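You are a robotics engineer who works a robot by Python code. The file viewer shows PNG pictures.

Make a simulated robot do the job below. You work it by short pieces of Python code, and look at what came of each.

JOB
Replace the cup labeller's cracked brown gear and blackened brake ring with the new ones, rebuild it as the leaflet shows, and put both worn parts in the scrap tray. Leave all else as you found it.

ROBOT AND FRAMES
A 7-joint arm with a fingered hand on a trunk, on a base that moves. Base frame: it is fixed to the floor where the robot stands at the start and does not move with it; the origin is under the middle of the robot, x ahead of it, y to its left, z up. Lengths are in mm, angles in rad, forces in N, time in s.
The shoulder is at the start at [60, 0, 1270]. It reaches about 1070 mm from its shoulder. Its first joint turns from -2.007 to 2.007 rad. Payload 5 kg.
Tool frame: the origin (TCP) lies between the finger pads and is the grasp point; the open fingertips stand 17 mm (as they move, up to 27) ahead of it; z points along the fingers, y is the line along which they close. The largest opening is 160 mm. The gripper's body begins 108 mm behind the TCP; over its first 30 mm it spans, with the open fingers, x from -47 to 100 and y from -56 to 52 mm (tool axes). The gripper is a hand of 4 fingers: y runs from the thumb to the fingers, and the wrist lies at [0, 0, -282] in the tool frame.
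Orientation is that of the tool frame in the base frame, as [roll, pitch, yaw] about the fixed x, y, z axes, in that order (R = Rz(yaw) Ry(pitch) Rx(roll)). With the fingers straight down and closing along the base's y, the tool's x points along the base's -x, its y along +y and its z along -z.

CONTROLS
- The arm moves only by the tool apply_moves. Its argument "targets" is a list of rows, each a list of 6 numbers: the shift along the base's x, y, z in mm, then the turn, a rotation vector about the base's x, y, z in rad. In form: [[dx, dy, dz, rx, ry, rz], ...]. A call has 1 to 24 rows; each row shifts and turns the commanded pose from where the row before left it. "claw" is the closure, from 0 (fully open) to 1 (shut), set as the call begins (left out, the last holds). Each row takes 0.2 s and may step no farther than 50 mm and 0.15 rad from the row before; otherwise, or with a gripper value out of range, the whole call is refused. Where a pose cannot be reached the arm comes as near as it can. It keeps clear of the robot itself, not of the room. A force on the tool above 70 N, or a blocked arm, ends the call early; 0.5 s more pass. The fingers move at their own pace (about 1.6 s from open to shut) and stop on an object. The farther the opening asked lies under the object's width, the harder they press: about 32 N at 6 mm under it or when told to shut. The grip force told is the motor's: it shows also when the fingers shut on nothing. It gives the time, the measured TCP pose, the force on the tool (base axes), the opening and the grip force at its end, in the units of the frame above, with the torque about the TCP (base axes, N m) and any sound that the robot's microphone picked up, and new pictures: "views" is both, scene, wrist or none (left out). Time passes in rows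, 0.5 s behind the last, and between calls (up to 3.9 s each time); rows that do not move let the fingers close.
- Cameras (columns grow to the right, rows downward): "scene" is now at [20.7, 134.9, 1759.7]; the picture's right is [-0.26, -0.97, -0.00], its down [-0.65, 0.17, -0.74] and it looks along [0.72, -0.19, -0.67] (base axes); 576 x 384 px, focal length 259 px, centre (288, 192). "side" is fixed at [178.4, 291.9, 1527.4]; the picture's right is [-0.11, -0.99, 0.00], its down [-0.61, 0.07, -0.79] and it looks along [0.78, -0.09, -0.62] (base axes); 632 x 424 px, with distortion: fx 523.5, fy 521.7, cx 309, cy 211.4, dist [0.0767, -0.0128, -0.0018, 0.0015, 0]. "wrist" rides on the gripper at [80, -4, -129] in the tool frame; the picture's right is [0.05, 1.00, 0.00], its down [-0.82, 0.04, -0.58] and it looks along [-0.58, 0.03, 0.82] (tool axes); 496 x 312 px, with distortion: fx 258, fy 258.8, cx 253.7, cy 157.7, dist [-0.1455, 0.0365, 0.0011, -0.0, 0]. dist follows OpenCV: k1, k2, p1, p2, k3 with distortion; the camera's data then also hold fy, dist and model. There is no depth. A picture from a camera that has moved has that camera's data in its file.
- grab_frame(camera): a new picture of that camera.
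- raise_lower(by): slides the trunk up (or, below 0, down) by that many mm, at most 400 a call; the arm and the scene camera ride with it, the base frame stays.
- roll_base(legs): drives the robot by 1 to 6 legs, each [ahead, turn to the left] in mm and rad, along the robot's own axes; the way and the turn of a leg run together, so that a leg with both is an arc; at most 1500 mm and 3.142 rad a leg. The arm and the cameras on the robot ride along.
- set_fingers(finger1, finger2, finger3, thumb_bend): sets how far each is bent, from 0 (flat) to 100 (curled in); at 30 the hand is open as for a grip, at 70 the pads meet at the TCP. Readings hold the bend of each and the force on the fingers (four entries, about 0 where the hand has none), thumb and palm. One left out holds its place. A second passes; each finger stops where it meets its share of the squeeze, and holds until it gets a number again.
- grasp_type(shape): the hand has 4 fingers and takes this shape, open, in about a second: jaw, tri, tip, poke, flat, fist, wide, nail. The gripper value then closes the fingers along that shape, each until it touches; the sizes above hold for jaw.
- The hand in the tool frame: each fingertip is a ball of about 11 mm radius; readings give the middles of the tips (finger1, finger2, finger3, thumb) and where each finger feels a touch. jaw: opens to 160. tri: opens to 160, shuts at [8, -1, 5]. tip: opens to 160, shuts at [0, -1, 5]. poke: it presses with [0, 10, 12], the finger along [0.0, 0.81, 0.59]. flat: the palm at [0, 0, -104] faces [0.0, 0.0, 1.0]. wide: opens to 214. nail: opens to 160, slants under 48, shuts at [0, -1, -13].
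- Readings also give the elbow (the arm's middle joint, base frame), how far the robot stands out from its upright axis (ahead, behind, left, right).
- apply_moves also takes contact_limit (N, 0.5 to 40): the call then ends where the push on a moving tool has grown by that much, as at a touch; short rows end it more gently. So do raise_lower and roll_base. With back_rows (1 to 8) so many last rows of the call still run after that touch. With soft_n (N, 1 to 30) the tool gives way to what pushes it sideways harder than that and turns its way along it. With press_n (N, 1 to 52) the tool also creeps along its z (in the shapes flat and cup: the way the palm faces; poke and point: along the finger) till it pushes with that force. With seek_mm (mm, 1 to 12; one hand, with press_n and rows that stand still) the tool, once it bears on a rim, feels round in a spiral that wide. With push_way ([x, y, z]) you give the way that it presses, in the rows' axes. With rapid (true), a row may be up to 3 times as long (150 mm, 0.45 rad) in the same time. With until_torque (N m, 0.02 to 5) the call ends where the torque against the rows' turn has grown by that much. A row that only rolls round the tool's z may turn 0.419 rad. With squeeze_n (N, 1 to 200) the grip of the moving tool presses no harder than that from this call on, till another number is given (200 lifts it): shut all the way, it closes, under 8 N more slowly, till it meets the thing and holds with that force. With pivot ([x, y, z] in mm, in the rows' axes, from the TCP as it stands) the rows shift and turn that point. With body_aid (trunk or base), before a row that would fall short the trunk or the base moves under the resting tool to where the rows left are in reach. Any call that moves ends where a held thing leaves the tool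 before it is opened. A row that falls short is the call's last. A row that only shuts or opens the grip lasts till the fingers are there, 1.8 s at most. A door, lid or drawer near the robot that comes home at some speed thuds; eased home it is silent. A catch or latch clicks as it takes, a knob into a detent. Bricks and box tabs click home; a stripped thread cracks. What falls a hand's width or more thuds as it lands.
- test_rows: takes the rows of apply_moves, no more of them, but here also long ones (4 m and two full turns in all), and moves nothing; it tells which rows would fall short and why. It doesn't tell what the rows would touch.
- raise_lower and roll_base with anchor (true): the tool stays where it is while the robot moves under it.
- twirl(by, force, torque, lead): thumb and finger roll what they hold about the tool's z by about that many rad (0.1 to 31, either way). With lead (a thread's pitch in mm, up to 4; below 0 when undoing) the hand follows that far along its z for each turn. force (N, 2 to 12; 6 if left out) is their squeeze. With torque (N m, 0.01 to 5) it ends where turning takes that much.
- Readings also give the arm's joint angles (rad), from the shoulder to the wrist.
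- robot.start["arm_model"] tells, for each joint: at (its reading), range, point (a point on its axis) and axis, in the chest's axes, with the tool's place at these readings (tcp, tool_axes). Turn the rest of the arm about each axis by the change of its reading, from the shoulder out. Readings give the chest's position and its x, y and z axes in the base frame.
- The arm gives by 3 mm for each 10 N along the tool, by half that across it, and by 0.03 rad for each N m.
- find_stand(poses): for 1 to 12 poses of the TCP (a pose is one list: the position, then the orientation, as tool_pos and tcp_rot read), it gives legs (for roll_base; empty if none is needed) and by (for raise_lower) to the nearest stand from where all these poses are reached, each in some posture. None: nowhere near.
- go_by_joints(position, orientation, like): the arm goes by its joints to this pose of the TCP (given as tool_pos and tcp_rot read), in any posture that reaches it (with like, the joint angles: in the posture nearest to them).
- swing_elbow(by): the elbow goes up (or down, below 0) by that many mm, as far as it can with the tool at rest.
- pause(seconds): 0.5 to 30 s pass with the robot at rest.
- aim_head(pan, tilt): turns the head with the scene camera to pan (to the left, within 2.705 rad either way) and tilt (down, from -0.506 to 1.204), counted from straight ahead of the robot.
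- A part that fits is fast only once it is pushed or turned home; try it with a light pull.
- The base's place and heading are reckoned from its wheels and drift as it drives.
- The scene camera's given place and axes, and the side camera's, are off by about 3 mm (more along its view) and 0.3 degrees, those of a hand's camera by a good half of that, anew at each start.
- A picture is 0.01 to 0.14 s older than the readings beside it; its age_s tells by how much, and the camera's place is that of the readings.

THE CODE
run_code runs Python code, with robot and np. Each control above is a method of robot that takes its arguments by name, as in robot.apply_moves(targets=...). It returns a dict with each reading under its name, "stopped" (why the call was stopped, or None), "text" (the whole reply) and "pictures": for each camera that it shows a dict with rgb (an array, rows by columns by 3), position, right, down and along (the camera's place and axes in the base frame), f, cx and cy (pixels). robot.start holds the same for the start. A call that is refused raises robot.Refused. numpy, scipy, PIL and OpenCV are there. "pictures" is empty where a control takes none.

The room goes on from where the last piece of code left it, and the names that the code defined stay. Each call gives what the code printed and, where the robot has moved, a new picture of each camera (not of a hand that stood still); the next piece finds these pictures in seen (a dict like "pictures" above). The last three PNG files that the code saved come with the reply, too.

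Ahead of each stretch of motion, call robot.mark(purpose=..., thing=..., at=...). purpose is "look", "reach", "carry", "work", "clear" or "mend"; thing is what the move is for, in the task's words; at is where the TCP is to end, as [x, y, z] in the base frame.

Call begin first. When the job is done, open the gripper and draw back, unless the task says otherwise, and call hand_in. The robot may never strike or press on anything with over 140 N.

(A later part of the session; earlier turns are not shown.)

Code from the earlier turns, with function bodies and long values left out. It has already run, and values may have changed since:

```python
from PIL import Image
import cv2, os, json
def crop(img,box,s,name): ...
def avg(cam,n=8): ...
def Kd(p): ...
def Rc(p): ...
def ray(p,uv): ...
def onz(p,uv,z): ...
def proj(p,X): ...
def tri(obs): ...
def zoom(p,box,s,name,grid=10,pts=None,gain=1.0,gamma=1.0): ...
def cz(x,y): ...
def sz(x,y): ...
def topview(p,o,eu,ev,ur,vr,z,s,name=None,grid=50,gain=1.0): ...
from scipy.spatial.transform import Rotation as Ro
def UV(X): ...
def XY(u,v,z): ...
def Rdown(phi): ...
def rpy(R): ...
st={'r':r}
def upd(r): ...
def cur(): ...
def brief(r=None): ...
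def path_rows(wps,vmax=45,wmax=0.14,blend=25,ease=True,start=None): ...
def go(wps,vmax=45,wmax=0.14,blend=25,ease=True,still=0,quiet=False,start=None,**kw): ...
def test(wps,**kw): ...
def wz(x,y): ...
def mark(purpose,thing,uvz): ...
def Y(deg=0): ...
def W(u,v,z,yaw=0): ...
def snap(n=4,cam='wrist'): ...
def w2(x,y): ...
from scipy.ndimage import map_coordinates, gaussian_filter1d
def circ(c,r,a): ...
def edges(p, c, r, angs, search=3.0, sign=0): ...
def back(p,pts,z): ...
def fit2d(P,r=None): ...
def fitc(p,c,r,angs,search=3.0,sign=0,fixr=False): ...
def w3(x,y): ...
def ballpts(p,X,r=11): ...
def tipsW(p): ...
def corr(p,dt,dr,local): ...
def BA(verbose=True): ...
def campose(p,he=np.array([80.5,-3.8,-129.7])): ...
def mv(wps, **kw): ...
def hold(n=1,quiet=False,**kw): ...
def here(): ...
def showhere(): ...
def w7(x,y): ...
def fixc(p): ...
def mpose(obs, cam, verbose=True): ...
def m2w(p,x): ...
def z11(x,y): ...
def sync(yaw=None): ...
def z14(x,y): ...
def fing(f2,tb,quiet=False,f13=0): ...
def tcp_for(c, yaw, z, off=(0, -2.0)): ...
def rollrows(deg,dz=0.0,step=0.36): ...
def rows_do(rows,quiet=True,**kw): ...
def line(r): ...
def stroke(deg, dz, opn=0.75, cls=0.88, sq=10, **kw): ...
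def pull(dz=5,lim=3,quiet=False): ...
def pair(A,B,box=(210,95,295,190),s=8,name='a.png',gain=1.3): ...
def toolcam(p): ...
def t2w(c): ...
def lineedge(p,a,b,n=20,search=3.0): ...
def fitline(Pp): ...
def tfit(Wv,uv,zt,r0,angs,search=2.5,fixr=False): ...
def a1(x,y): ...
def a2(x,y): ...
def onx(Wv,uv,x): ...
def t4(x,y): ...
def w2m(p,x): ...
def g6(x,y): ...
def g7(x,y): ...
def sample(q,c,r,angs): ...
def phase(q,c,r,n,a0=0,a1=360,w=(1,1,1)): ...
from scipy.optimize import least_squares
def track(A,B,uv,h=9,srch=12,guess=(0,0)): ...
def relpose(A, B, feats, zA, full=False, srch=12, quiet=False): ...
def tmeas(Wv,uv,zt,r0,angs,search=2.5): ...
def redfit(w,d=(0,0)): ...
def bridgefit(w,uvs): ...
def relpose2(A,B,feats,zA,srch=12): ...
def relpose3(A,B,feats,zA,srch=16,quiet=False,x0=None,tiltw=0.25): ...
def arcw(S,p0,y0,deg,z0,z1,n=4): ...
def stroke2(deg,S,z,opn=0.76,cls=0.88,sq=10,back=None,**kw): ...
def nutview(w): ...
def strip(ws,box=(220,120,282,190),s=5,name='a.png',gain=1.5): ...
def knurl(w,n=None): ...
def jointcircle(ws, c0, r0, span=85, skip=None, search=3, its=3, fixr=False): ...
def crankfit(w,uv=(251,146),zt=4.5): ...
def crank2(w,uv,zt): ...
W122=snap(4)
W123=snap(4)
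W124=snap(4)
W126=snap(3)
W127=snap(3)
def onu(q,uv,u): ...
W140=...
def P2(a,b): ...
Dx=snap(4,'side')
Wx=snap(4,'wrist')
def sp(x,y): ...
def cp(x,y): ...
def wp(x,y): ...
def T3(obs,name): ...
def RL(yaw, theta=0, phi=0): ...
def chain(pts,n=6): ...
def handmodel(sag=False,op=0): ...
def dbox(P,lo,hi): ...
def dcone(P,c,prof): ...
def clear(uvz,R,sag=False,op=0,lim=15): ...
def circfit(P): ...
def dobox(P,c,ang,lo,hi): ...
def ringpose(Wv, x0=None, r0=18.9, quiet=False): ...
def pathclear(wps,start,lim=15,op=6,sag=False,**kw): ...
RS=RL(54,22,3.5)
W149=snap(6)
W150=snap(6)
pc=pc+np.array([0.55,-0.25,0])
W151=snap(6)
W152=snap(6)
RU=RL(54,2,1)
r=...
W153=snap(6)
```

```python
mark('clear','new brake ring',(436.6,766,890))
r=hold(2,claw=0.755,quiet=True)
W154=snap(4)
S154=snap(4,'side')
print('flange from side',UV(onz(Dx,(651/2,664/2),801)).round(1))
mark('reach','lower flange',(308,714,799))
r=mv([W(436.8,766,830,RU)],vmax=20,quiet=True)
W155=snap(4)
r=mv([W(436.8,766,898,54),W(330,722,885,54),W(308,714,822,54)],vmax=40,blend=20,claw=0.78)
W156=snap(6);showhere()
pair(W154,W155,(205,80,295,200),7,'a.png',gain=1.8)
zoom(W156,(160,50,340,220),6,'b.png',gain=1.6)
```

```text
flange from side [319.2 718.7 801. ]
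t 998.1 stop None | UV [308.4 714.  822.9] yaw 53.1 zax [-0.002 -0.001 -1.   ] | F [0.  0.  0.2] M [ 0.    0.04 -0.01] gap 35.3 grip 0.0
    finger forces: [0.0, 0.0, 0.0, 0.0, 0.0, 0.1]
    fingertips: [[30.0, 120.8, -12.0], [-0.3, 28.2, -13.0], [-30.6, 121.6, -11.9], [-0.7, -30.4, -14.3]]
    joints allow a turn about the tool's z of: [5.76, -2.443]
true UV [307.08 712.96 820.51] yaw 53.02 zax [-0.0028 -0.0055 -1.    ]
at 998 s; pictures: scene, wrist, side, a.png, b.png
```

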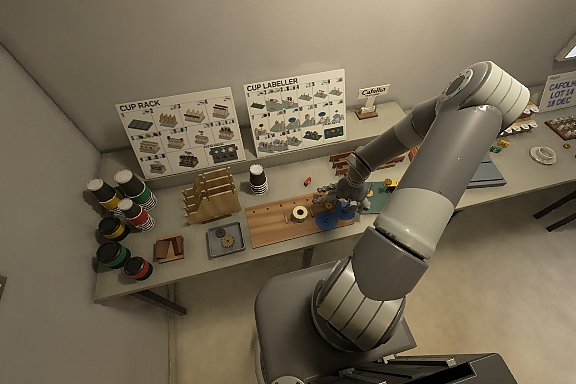

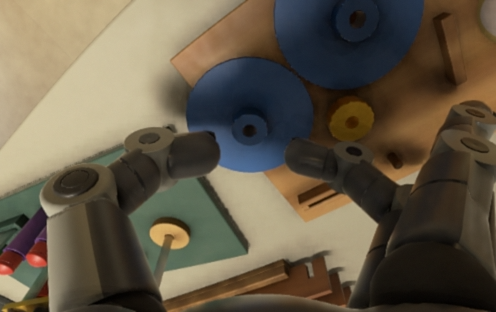

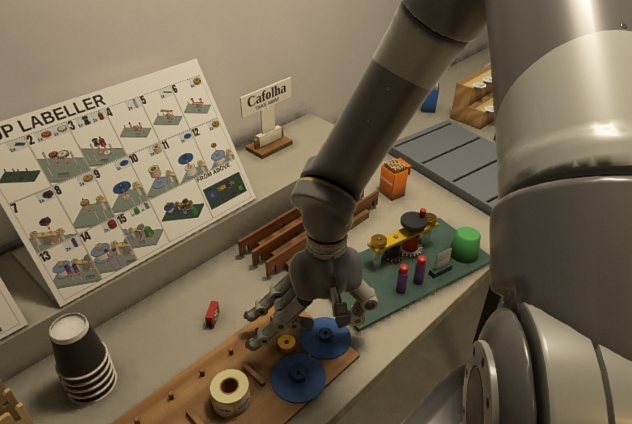

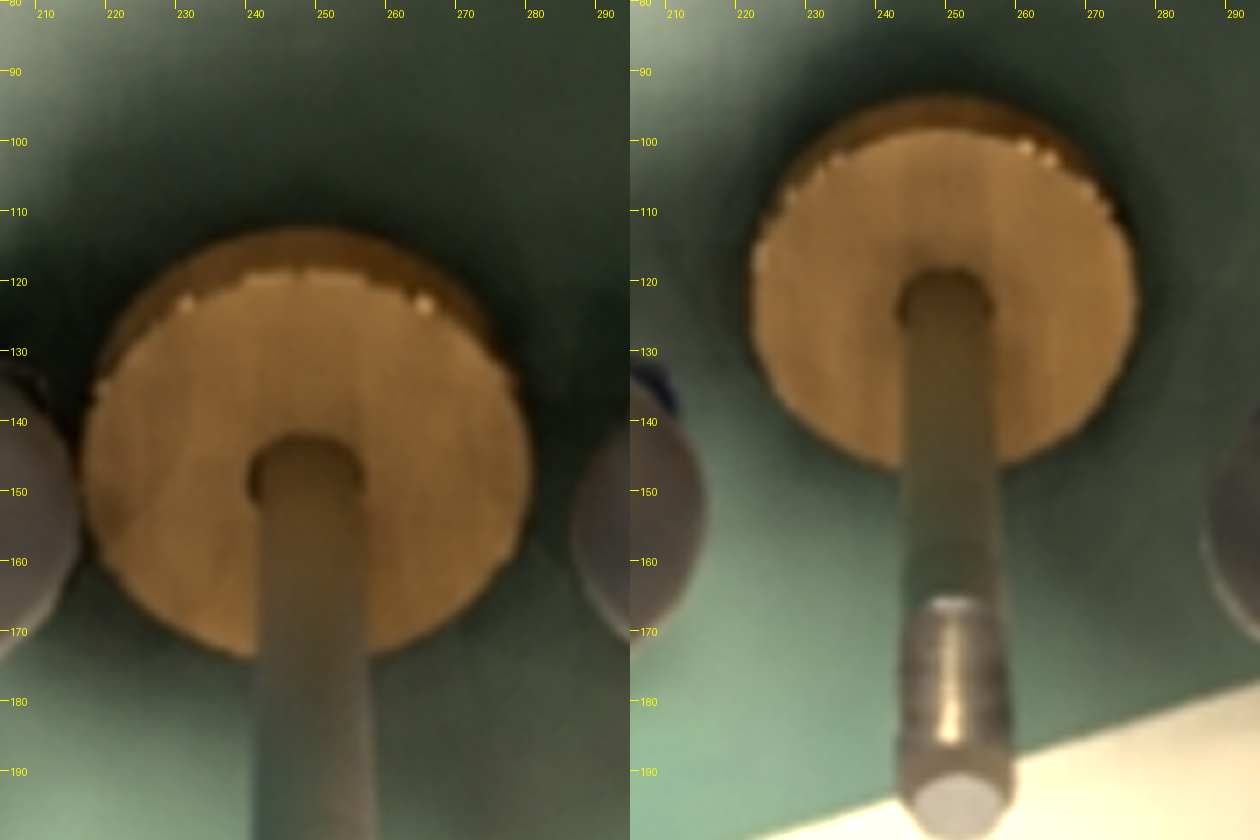

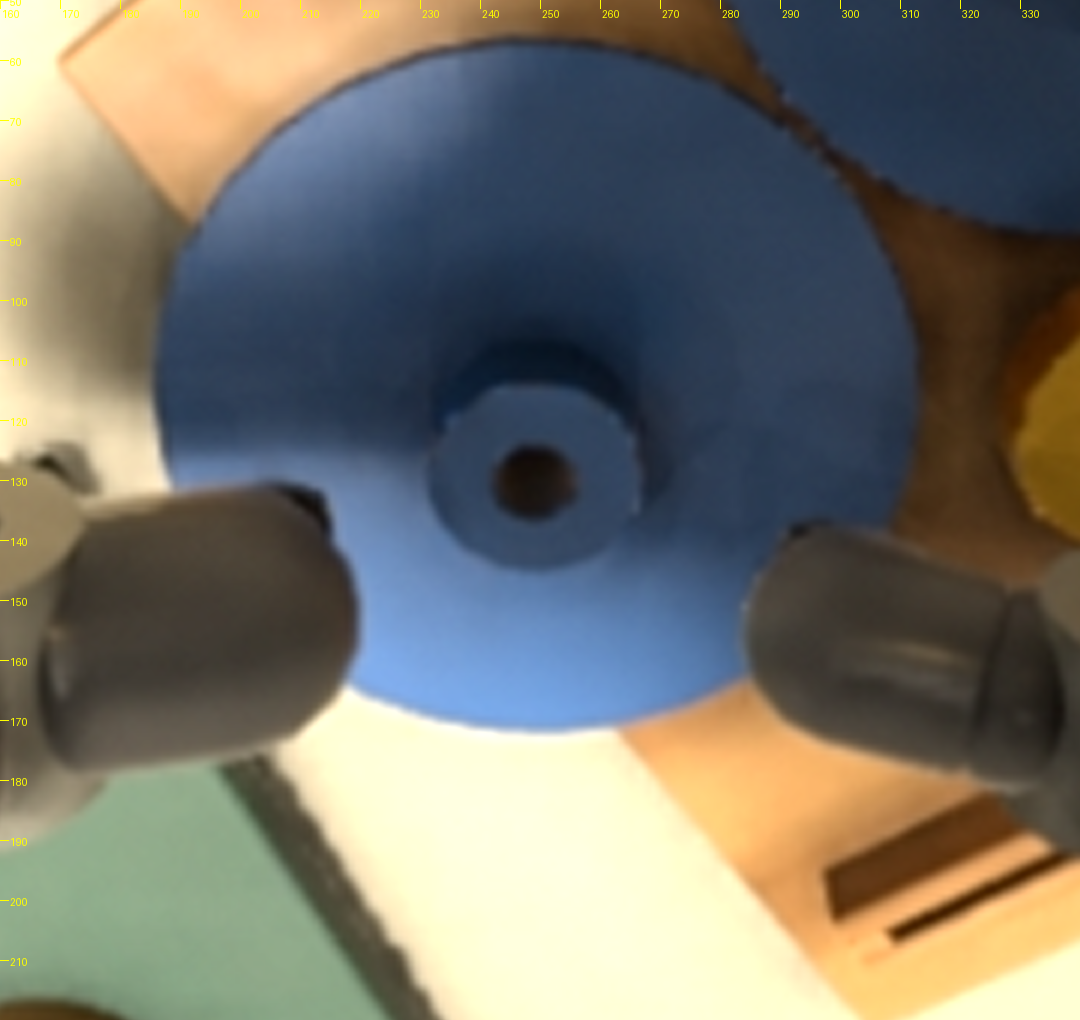

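```python
w=fixc(W156);p_,R_=campose(W156);print(UV(p_).round(2))
full=np.arange(0,360,8.)
for z in (799,801,803):
    c,r_,res,e=fitc(w,UV(onz(w,(249,130),z)),12,full,1.5);print('hub',c.round(2),round(r_,2),round(res,2),'tool',(R_.T@(XY(*c)-p_)).round(2))
    c,r_,res,e=fitc(w,UV(onz(w,(249,130),z)),4.6,full,1.0);print('  hole',c.round(2),round(r_,2),round(res,2))
for z in (788,790,792):
    c,r_,res,e=fitc(w,UV(onz(w,(249,118),z)),45,np.r_[np.arange(160,300,5.),np.arange(20,90,5.)],4);print('disc',c.round(2),round(r_,2),round(res,2))
for k_ in ('W121','W122','W123','W124','W125','W126','W127'):
    Wv=globals()[k_];print(k_,UV(campose(Wv)[0]).round(1),Wv['tips'][[1,3]].tolist())
strip([W122,W123,W124,W126],box=(215,110,285,185),s=5,name='a.png',gain=1.8)
```

```text
[307.08 712.96 820.51]
hub [311.91 714.01 799.  ] 11.95 0.11 tool [-3.86 -3.2  21.49]
  hole [312.31 714.42 799.  ] 4.44 0.11
hub [311.26 713.12 801.  ] 11.79 0.09 tool [-2.76 -3.22 19.5 ]
  hole [311.65 713.53 801.  ] 4.38 0.12
hub [310.61 712.24 803.  ] 11.63 0.09 tool [-1.65 -3.23 17.51]
  hole [311.   712.64 803.  ] 4.32 0.13
disc [311.74 713.23 788.  ] 44.79 0.14
disc [310.87 712.46 790.  ] 44.32 0.07
disc [310.51 710.04 792.  ] 44.89 0.4
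W121 [438.4 764.2 866.6] [[-0.3, 26.9, -12.0], [-0.6, -30.0, -14.2]]
W122 [438.5 766.  851.8] [[0.0, 17.6, -13.7], [0.3, -21.7, -13.8]]
W123 [437.9 766.6 864.6] [[0.0, 18.5, -11.8], [0.5, -20.1, -12.7]]
W124 [437.8 765.5 882.5] [[0.0, 18.5, -11.8], [0.5, -20.1, -12.7]]
W125 [222.7 690.8 810.4] [[0.0, 18.5, -11.8], [0.5, -20.1, -12.7]]
W126 [223.4 690.7 797.9] [[0.0, 18.5, -11.8], [0.5, -20.1, -12.7]]
W127 [223.4 690.7 797.8] [[-0.1, 27.8, -12.2], [-0.2, -30.5, -13.6]]
at 998 s; pictures: a.png
```

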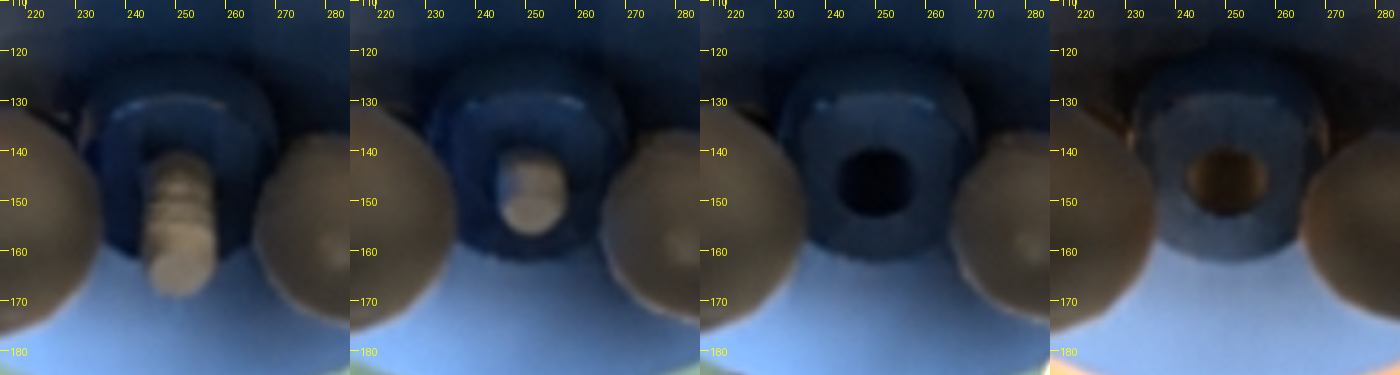

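```python
def intool(Wv,px,z):
    w=fixc(Wv);p_,R_=campose(Wv);X=onz(w,px,z);return R_.T@(X-p_),UV(X)
print(intool(W126,(250,146.2),800),intool(W156,(249.2,130.2),800))
tH,_=intool(W126,(250,146.2),800);t_,X_=intool(W156,(249.2,130.2),800)
d=UV(Y(53)@(t_-np.array([tH[0],-2.0,0])))[:2];print(d)
pf=UV(st['cmd'][0])[:2]+d
r=mv([W(pf[0],pf[1],808,54),W(pf[0],pf[1],799.0,54)],vmax=9,blend=3)
W157=snap(6);showhere();print(intool(W157,(250,146),800))
pair(W127,W157,(205,100,295,185),8,'a.png',gain=1.8)
```

```text
(array([-1.57124466, -2.42140075, -2.14821685]), array([224.9539259 , 688.24537618, 800.        ])) (array([-3.53173271, -3.1482761 , 20.49420772]), array([311.66764158, 713.77822269, 800.        ]))
[2.09690523 0.87466556]
t 999.3 stop None | UV [308.7 715.5 797.8] yaw 53.1 zax [-0.004 -0.001 -1.   ] | F [-0.1 -0.6 -0.6] M [-0.01  0.02 -0.01] gap 35.3 grip 0.0
    finger forces: [0.0, 0.1, 0.1, 0.1, 0.0, 0.0]
    fingertips: [[30.0, 120.8, -12.0], [-0.3, 28.2, -13.0], [-30.6, 121.6, -11.9], [-0.7, -30.4, -14.3]]
    joints allow a turn about the tool's z of: [5.76, -2.443]
true UV [309.3  714.75 797.33] yaw 53.02 zax [-0.003  -0.0036 -1.    ]
(array([-1.09389237, -2.4354018 , -2.67835832]), array([311.91235584, 714.16386435, 800.        ]))
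at 999 s; pictures: scene, wrist, side, a.png
```

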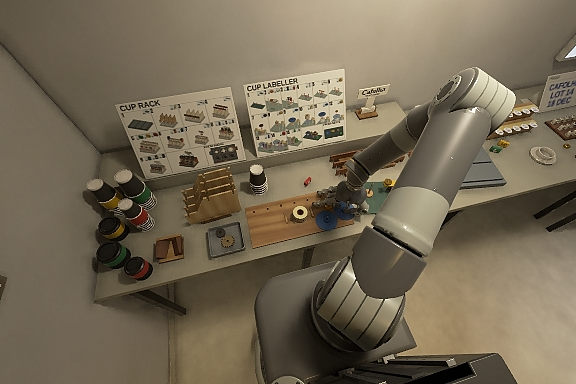

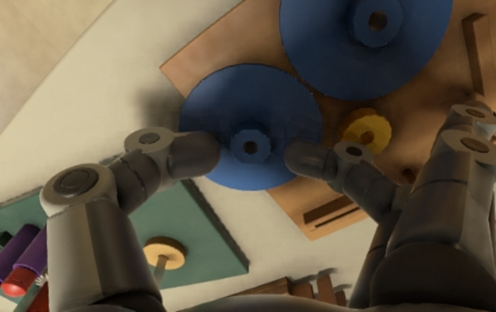

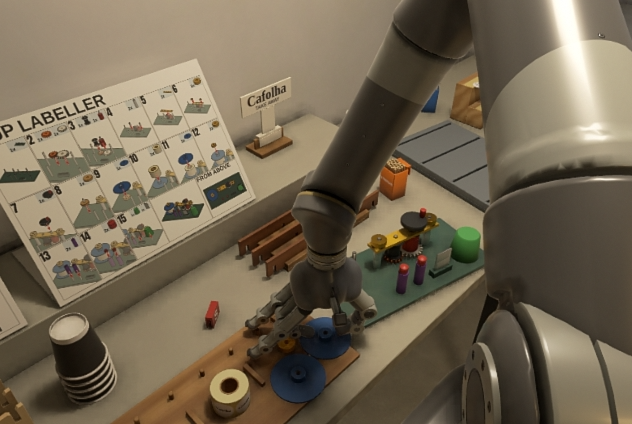

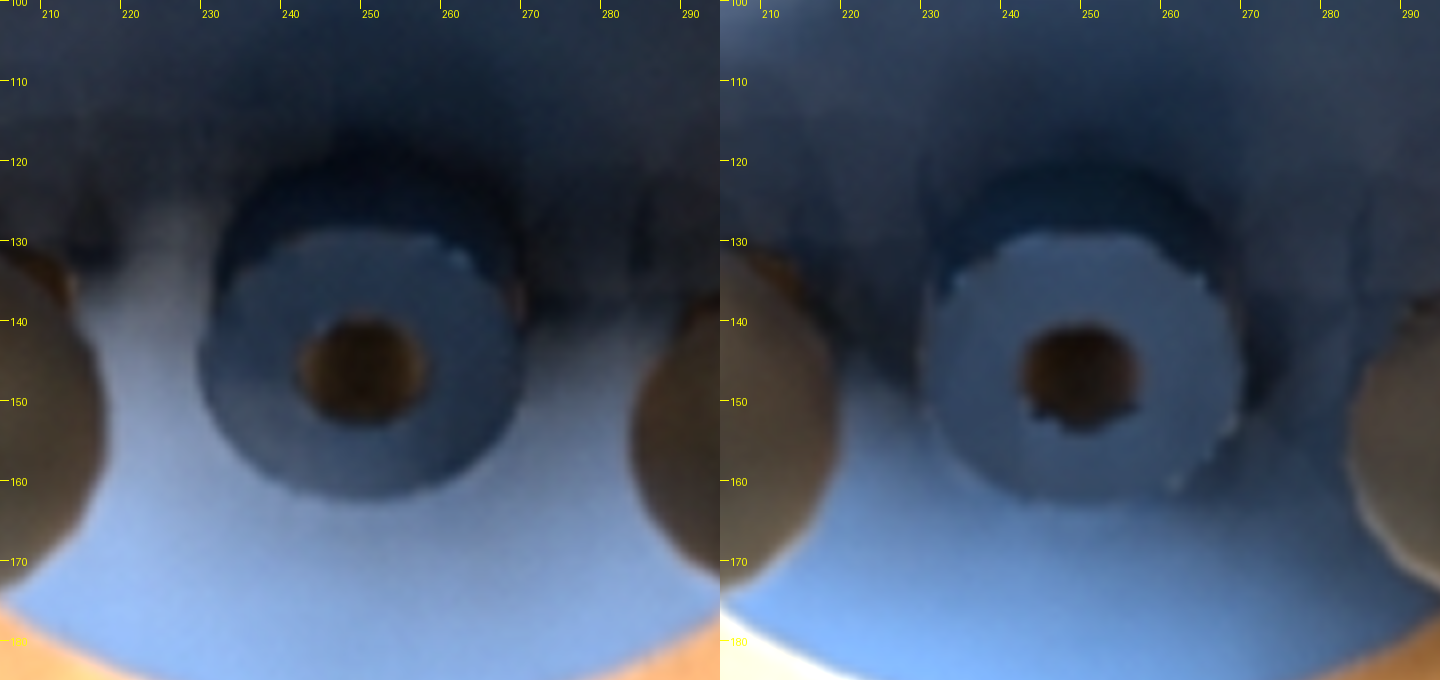

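```python
r=hold(4,claw=0.93,squeeze_n=12)
W158=snap(4)
mark('carry','lower flange',(437,766,811))
r=mv([W(pf[0],pf[1],808,54)],vmax=4.5,ease=False,quiet=True)
r=mv([W(pf[0],pf[1],835,54)],vmax=14,ease=False)
W159=snap(6);showhere()
strip([W126,W158,W159],box=(170,70,330,215),s=3.1,name='a.png',gain=1.8)
```

```text
t 1000.9 stop None | UV [307.8 715.3 800.4] yaw 53.1 zax [-0.002  0.01  -1.   ] | F [-1.2  2.   3.7] M [ 0.26  0.19 -0.01] gap 16.3 grip 11.9
    mean force: [0.15, 0.94, 1.26]
    finger forces: [0.1, 8.8, 3.6, 0.0, 8.9, 0.0]
    fingertips: [[30.0, 100.3, 1.8], [-0.1, 17.3, -12.7], [-29.8, 117.5, -7.8], [-0.1, -20.2, -14.4]]
    touch: [-, [2.0, 10.9, -2.8], [-26.8, 113.3, -0.4], [-3.6, -13.3, -2.1]]
    joints allow a turn about the tool's z of: [5.76, -2.443]
t 1002.7 stop None | UV [309.3 713.8 834.5] yaw 53.2 zax [-0.003  0.001 -1.   ] | F [ 0.  -0.4 -0.2] M [-0.01 -0.01  0.01] gap 14.9 grip 11.4
    finger forces: [0.1, 9.2, 0.1, 0.1, 9.1, 0.1]
    fingertips: [[30.2, 94.1, 4.7], [0.3, 18.8, -12.4], [-30.1, 108.0, -1.5], [-0.2, -21.4, -13.2]]
    touch: [-, [1.9, 11.2, -3.2], -, [-3.0, -12.0, -1.1]]
    joints allow a turn about the tool's z of: [5.76, -2.269]
true UV [309.39 713.2  832.6 ] yaw 52.95 zax [-0.0036 -0.0036 -1.    ]
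at 1003 s; pictures: scene, wrist, side, a.png
```

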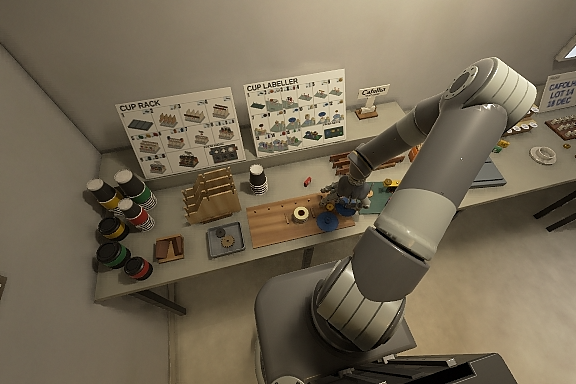

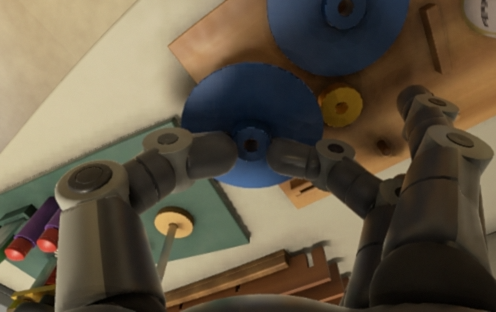

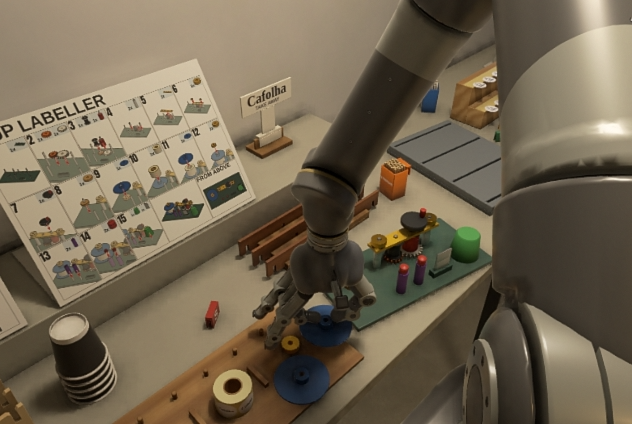

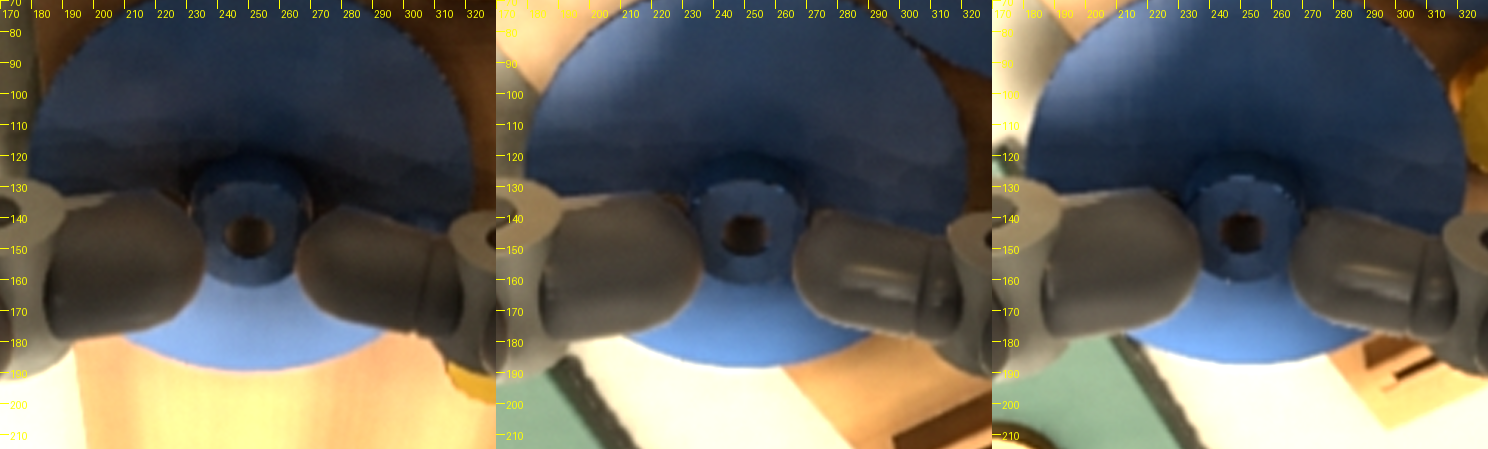

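```python
def edgepts(Wv,fn,r0,span,ang,sig=2):
    g=cv2.GaussianBlur(np.asarray(Wv['rgb'],np.float32),(0,0),0.5)
    rs=np.arange(r0-span,r0+span+.01,0.1);U=np.array([fn(r,ang) for r in rs])
    S=np.stack([map_coordinates(g[:,:,c],[U[:,:,1],U[:,:,0]],order=1) for c in range(3)],-1)
    D=np.linalg.norm(gaussian_filter1d(S,sig,axis=0,order=1),axis=2);i=D.argmax(0);return U[i,np.arange(len(ang))],D.max(0)
def bodyfit(Wv,circs,x0,fix=(),name=None,box=(160,50,340,210),quiet=False):
    # circs: (radius, depth below the reference point, angles from the tool's x, search); x = point in tool, tilts about y and x
    q=toolcam(Wv);R0=Y(0);x=np.array(x0,float)
    def Rr(x): return Ro.from_euler('y',-x[3],degrees=True).as_matrix()@Ro.from_euler('x',x[4],degrees=True).as_matrix()
    def pts(x,rr,dz,ang):
        a=np.radians(ang);return proj(q,(np.c_[rr*np.cos(a),rr*np.sin(a),0*a+dz]@Rr(x).T+x[:3])@R0.T)
    free=[i for i in range(5) if i not in fix]
    for it in range(3):
        E=[edgepts(Wv,lambda r,a:pts(x,r,dz,a),r0,sp_ if it==0 else min(sp_,1.2),ang)[0] for r0,dz,ang,sp_ in circs]
        def f(y):
            xx=x.copy();xx[free]=y;o=[]
            for (r0,dz,ang,sp_),e in zip(circs,E):
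                A=pts(xx,r0,dz,ang);N=pts(xx,r0+1,dz,ang)-A;N/=np.linalg.norm(N,axis=1)[:,None];o.append(((e-A)*N).sum(1))
            return np.concatenate(o)
        s=least_squares(f,x[free],loss='soft_l1',f_scale=0.3);x[free]=s.x
    if not quiet: print('pose',x.round(2),'res',np.abs(s.fun).mean().round(2))
    if name: zoom(Wv,box,6,name,gain=1.8,pts=np.vstack([pts(x,r0,dz,ang) for r0,dz,ang,sp_ in circs]))
    return x,(lambda p: Rr(x)@np.array(p,float)+x[:3])
FL=[(44.5,11,np.r_[np.arange(-80,81,4.),np.arange(152,209,2.)],3),(4.4,0,np.arange(0,360,12.),1.2),(11.9,0,np.r_[np.arange(-40,41,8.),np.arange(150,211,6.)],1.2)]
for k_ in ('W157','W127','W126','W124','W158','W159'):
    print(k_,end=' ');xf,Tf=bodyfit(globals()[k_],FL,[-1.5,-2.3,-2,0,0],name='a.png' if k_=='W159' else None);print('    bottom',Tf((0,0,14)).round(2))
```

```text
W157 pose [-0.58 -2.51 -4.54 -1.    0.17] res 0.46
    bottom [-0.33 -2.55  9.46]
W127 pose [-0.51 -2.39 -4.09 -0.84  0.2 ] res 0.44
    bottom [-0.31 -2.44  9.91]
W126 pose [-0.51 -2.15 -3.94 -1.06  0.48] res 0.44
    bottom [-0.25 -2.27 10.05]
W124 pose [-0.76 -2.32 -3.3  -0.22  0.05] res 0.38
    bottom [-0.7  -2.33 10.7 ]
W158 pose [-0.63 -2.48 -3.13 -1.45  0.25] res 0.49
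    bottom [-0.28 -2.54 10.87]
W159 pose [-0.16 -1.91 -2.71 -1.63 -0.83] res 0.54
    bottom [ 0.24 -1.71 11.29]
at 1003 s; pictures: a.png
```

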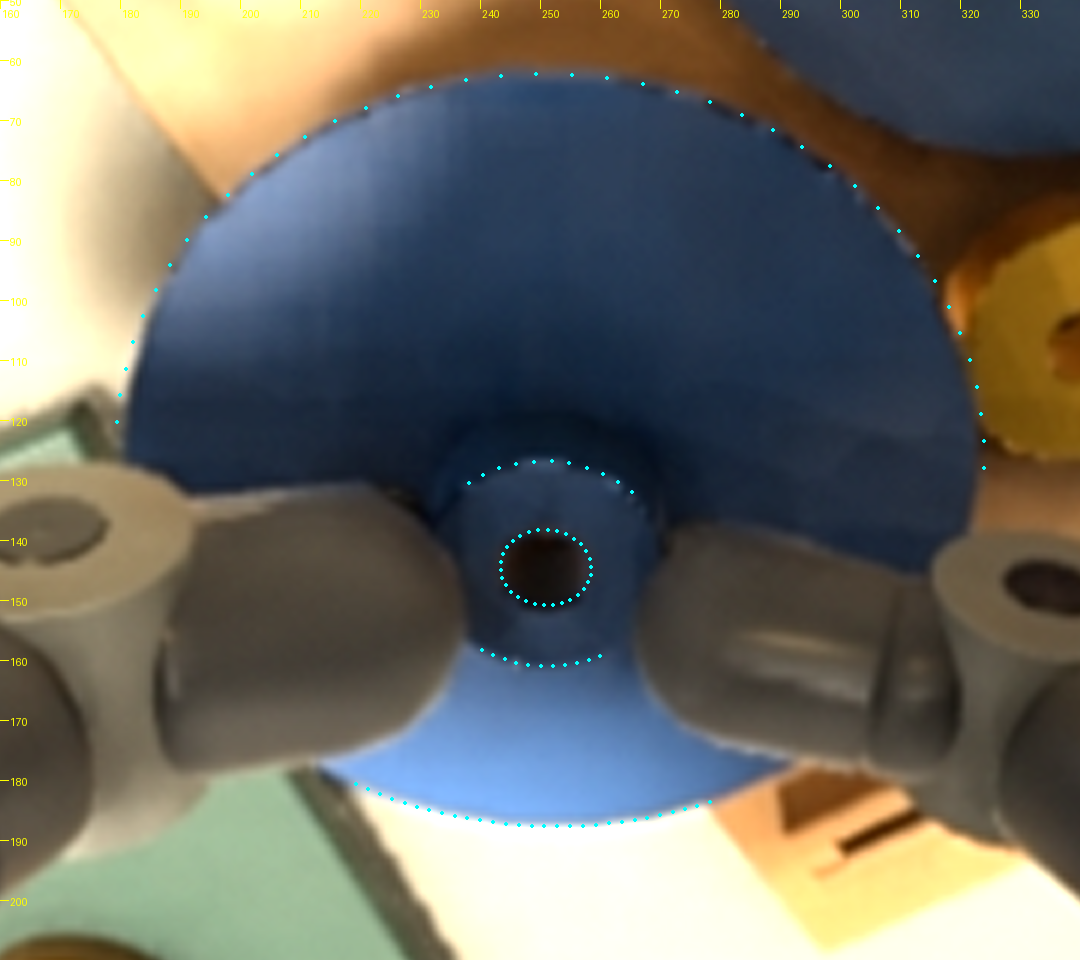

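```python
r=mv([W(pf[0]+5,pf[1]+2,904,54),W(437.4,765.5,906,54),W(437.4,765.5,889.5,54)],vmax=32,blend=14)
W160=snap(6);showhere()
xf,Tf=bodyfit(W160,FL,[-1.5,-2.3,-2,0,0]);print(Tf((0,0,14)).round(2))
a=Image.fromarray(Wx['rgb']).resize((992,624),Image.LANCZOS);b=Image.fromarray(W160['rgb']).resize((992,624),Image.LANCZOS)
im=Image.new('RGB',(992,1248));im.paste(a,(0,0));im.paste(b,(0,624));im.save('a.png')
D160=snap(6,'side');zoom(D160,(320,205,395,290),11,'b.png',gain=1.5)
```

```text
t 1004.8 stop None | UV [437.7 765.8 887.7] yaw 53.2 zax [-0.005  0.    -1.   ] | F [-0.4  0.7 -0.6] M [ 0.01  0.   -0.02] gap 14.9 grip 11.9
    finger forces: [0.1, 9.2, 0.0, 0.0, 9.2, 0.0]
    fingertips: [[30.2, 94.1, 4.7], [0.3, 18.8, -12.4], [-30.1, 108.0, -1.5], [-0.2, -21.4, -13.2]]
    touch: [-, [1.8, 10.2, -3.2], -, [-3.0, -12.0, -0.5]]
    joints allow a turn about the tool's z of: [5.934, -1.745]
true UV [438.29 765.12 887.64] yaw 52.9 zax [-0.0058 -0.006  -1.    ]
pose [-0.82 -1.89 -2.4  -1.96 -1.51] res 0.38
[-0.34 -1.52 11.58]
at 1005 s; pictures: scene, wrist, side, a.png, b.png
```

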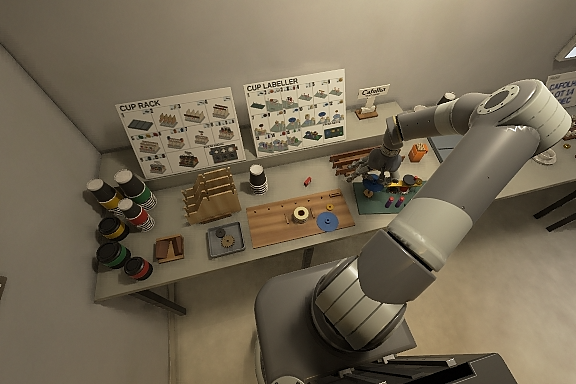

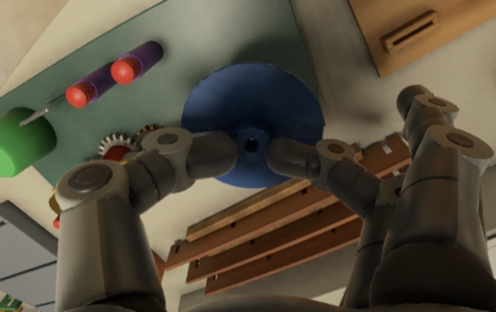

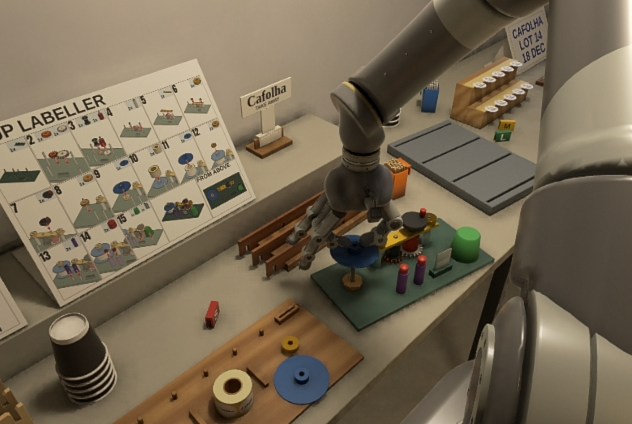

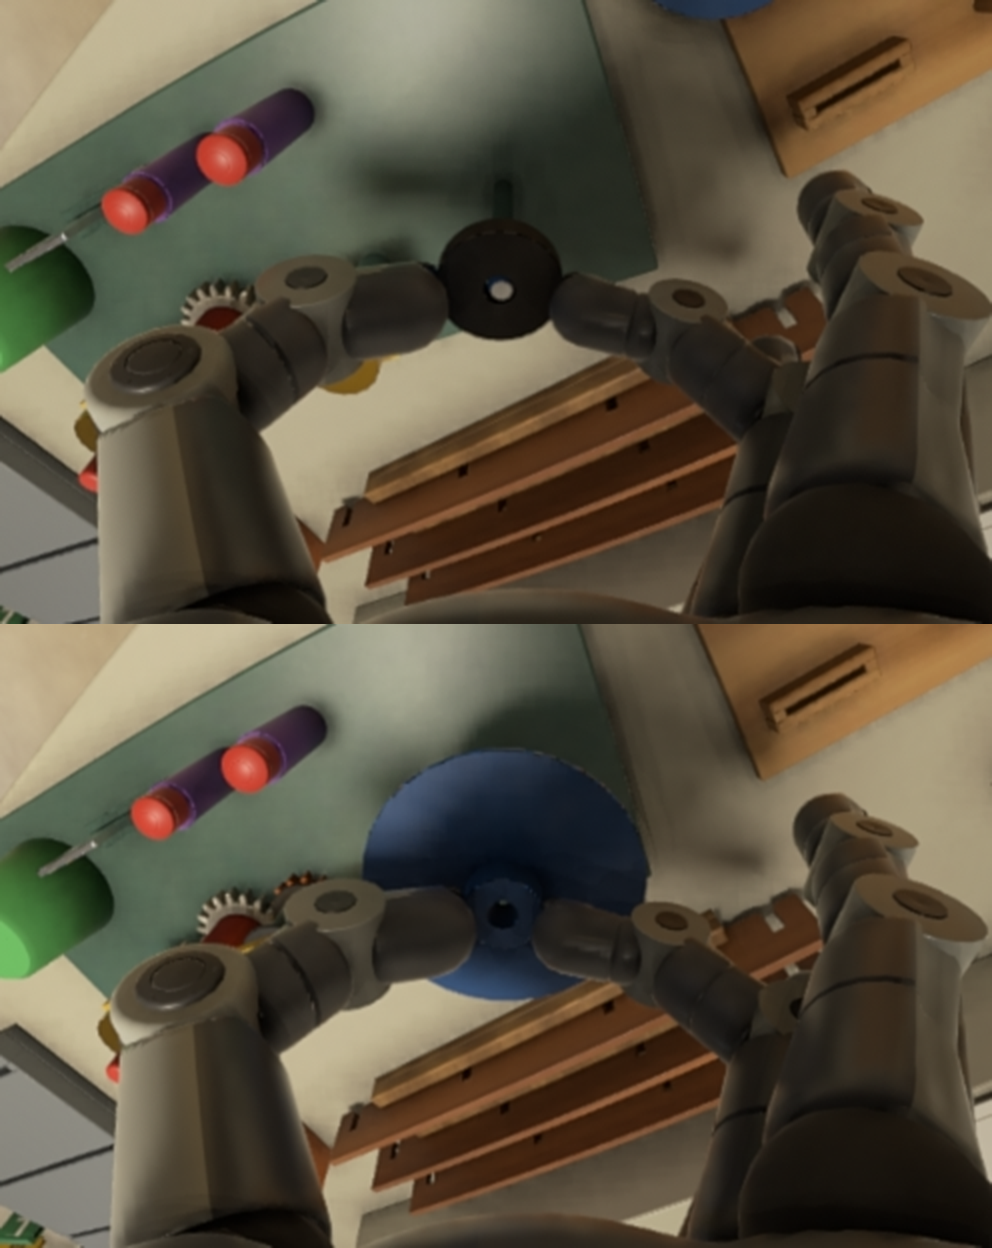

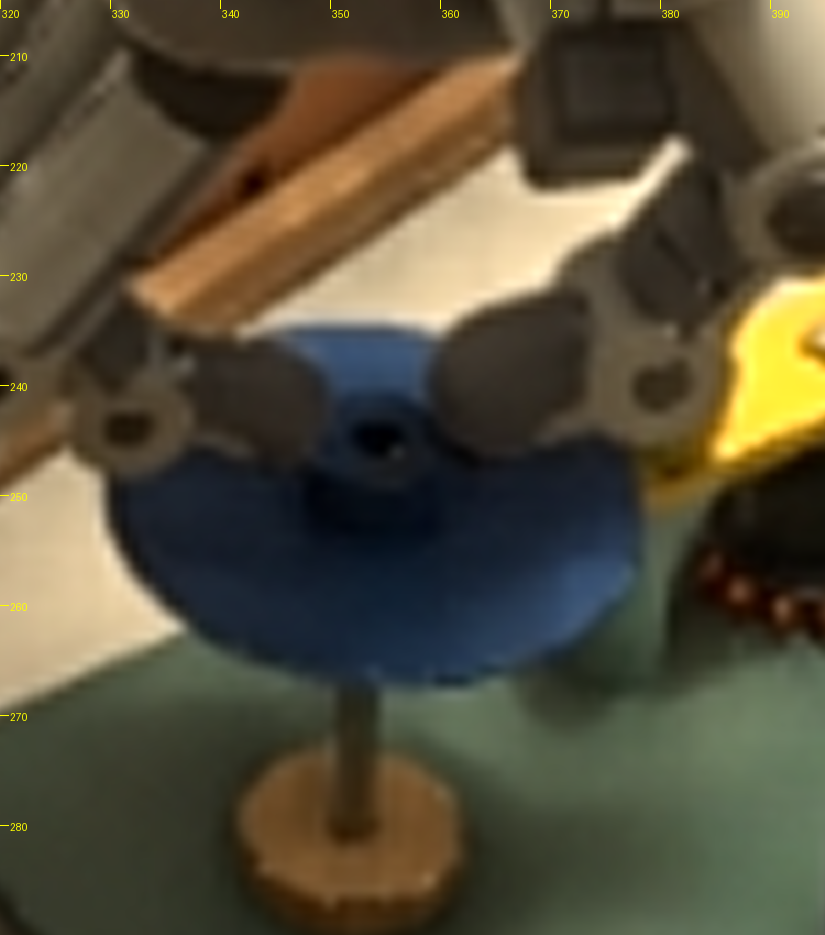

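```python
FX=[(111,79,852,12),(63.5,104,852,12),(108,146,800,8),(231,235,812,7),(173,258,815,8),(194,275,815,7),(305,202,812,6),(25,122,835,9),(149,53,795,9),(251,253,815,6),(322,222,815,6)]
T=relpose3(Wx,W160,FX,872.5,x0=[0,0,-15,0,0,0])
q=toolcam(Wx);zoom(Wx,(230,128,270,163),20,'a.png',gain=2,grid=5)
for zt in (-1.5,0,1.5):
    s0=UV(onz(q,(250.4,145.2),zt));print(zt,s0.round(2),T(s0).round(2))
xr=ringpose(Wx,[-1,-2.5,-2.5,0,0]);print('worn ring hole top',xr[:3].round(2))
print('stud from leaning views',intool(W149,(250.4,143.4),872.5)[1].round(2),intool(W150,(247.9,144.4),872.5)[1].round(2))
print('flange bottom world',UV(campose(W160)[0]+campose(W160)[1]@(Tf((0,0,14))+np.array([-1.2,0,1.7]))).round(2))
```

```text
shift [ -0.25   1.43 -14.98] rot [-7.3  2.2  2.4] res [0.1 0.8 0.7 0.2 0.4 1.2 0.3 1.6 0.2 0.3 0.2] score [0.98 0.99 0.93 0.99 0.99 0.94 0.99 0.93 0.99 0.98 0.99]
-1.5 [ 3.18 -2.16 -1.5 ] [  2.94  -0.73 -16.47]
0 [ 2.23 -2.18  0.  ] [  1.99  -0.74 -14.97]
1.5 [ 1.28 -2.21  1.5 ] [  1.04  -0.76 -13.46]
ring top centre in tool [-1.08 -3.14 -0.98  0.    0.  ] res 0.94
worn ring hole top [-1.08 -3.14 -0.98]
stud from leaning views [439.66 764.72 872.5 ] [438.83 764.72 872.5 ]
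flange bottom world [440.36 765.35 874.34]
at 1005 s; pictures: a.png
```

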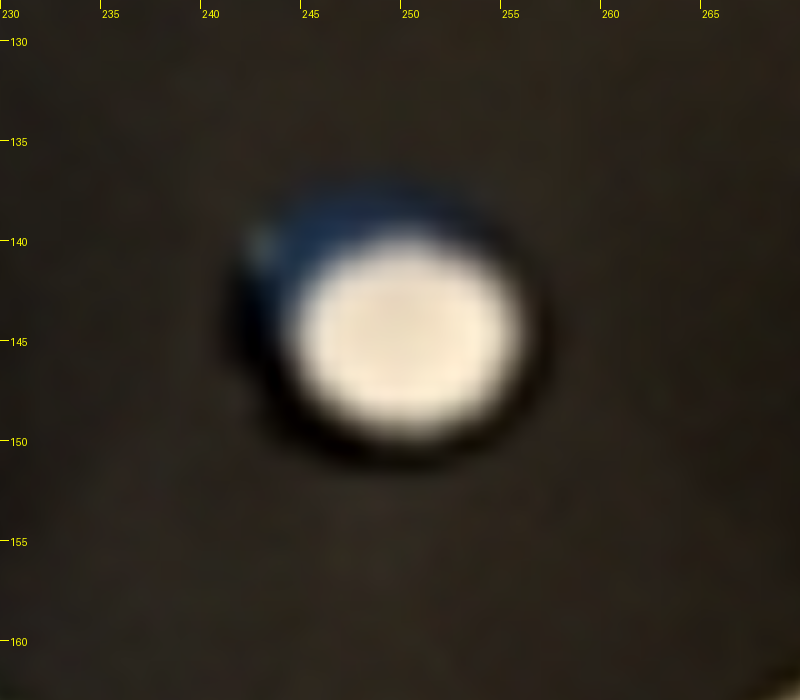

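```python
mark('work','lower flange',(436.6,765.4,811))
r=mv([W(436.6,765.4,888,54),W(436.6,765.4,872,54)],vmax=3,blend=0,ease=False,contact_limit=3.5)
W161=snap(6);showhere()
pair(W160,W161,(170,55,330,200),4.5,'a.png',gain=1.8)
```

```text
t 1006.3 stop None | UV [437.6 765.9 871.9] yaw 53.0 zax [-0.003  0.001 -1.   ] | F [ 1.5 -0.8  0.8] M [-0.02 -0.02 -0.01] gap 14.8 grip 12.5
    finger forces: [0.1, 9.0, 0.0, 0.0, 10.2, 0.0]
    fingertips: [[30.2, 94.1, 4.7], [0.3, 18.8, -12.4], [-30.1, 108.0, -1.5], [-0.2, -21.4, -13.2]]
    touch: [-, [0.8, 11.1, -1.2], -, [-2.6, -12.4, -1.4]]
    joints allow a turn about the tool's z of: [5.76, -1.92]
true UV [437.41 765.49 871.38] yaw 53.0 zax [-0.0036 -0.0023 -1.    ]
at 1006 s; pictures: scene, wrist, side, a.png
```

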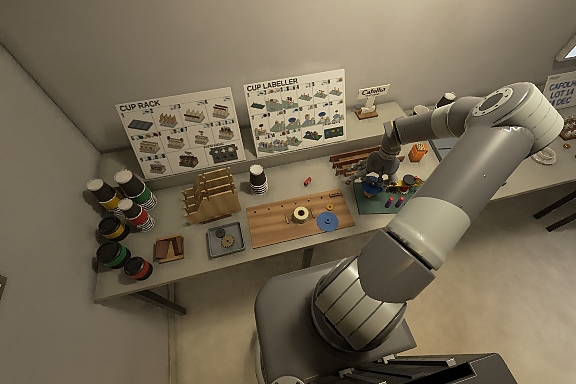

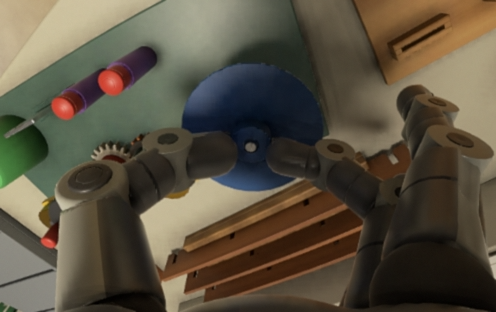

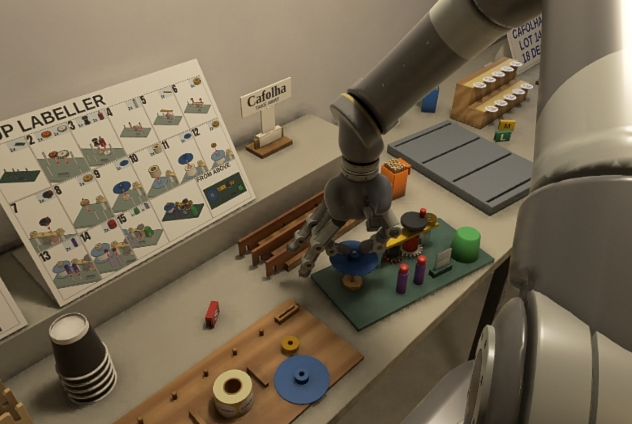

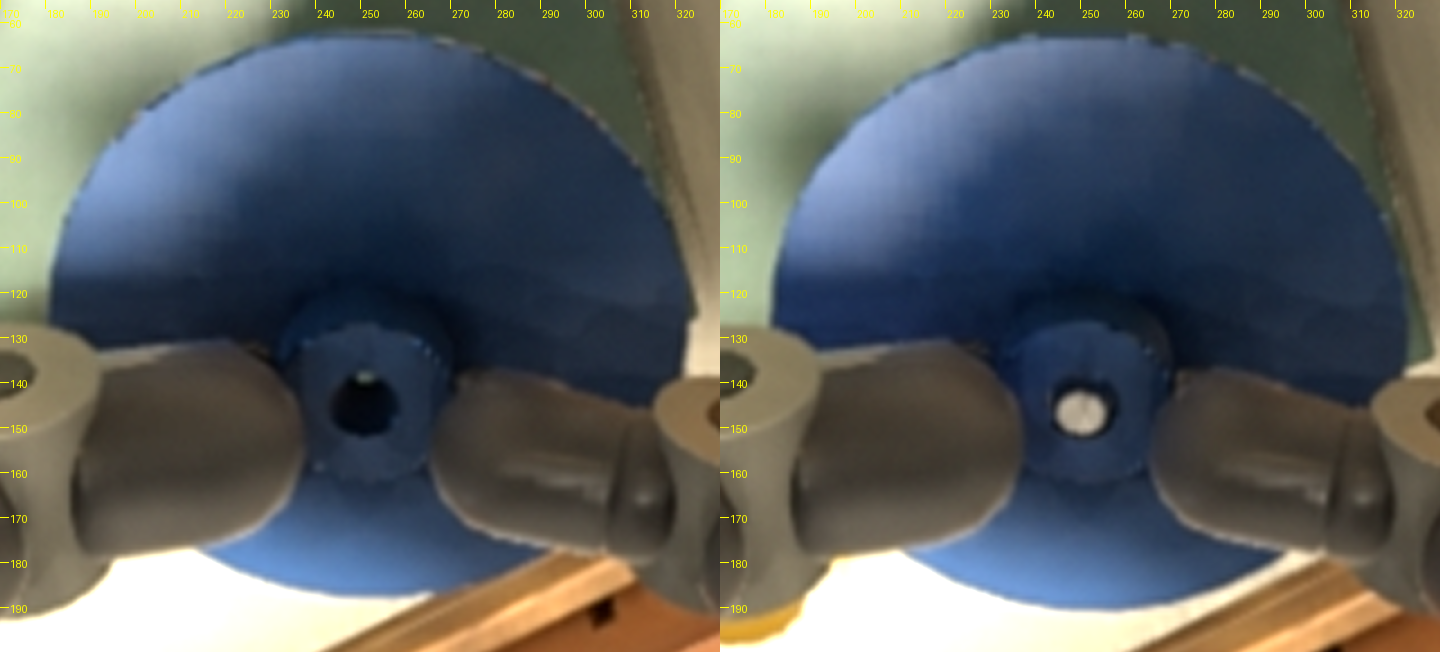

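```python
r=mv([W(437.2,765.3,862,54),W(437.2,765.6,818,54)],vmax=5,blend=0,ease=False,contact_limit=6)
if not r['stopped']: r=mv([W(437.2,765.6,810.5,54)],vmax=2.5,ease=False,contact_limit=4)
W162=snap(6);showhere()
pair(W161,W162,(170,55,330,220),4.5,'a.png',gain=1.8)
```

```text
t 1009.1 stop None | UV [436.2 765.2 816.5] yaw 53.2 zax [-0.003  0.001 -1.   ] | F [1.2 1.1 0. ] M [-0.04 -0.05  0.  ] gap 14.5 grip 12.3
    finger forces: [0.0, 10.2, 0.0, 0.0, 9.7, 0.0]
    fingertips: [[30.2, 94.1, 4.7], [0.3, 18.8, -12.4], [-30.1, 108.0, -1.5], [-0.6, -19.8, -12.9]]
    touch: [-, [0.2, 11.3, -2.4], -, [-1.8, -12.1, -0.7]]
    joints allow a turn about the tool's z of: [5.76, -1.92]
t 1010.3 stop stopped in row 3: the force on the tool changed by as much as was asked; the commanded pose now lies on the row's line, as far along as the tool got | UV [437.2 764.3 811.9] yaw 53.2 zax [-0.005  0.    -1.   ] | F [ 1.1 -0.2  0.6] M [-0.03  0.01  0.01] gap 14.9 grip 11.8
    finger forces: [0.1, 10.3, 0.0, 0.1, 10.2, 0.1]
    fingertips: [[30.2, 94.1, 4.7], [0.3, 18.8, -12.4], [-30.1, 108.0, -1.5], [-0.1, -20.0, -13.6]]
    touch: [-, [-1.2, 10.7, -2.9], -, [-0.4, -12.3, -1.8]]
    joints allow a turn about the tool's z of: [5.76, -1.92]
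    stopped in row 3: the force on the tool changed by as much as was asked; the commanded pose now lies on the row's line, as far along as the tool got
true UV [437.3  765.38 812.15] yaw 53.09 zax [-0.0032 -0.0031 -1.    ]
at 1010 s; pictures: scene, wrist, side, a.png
```

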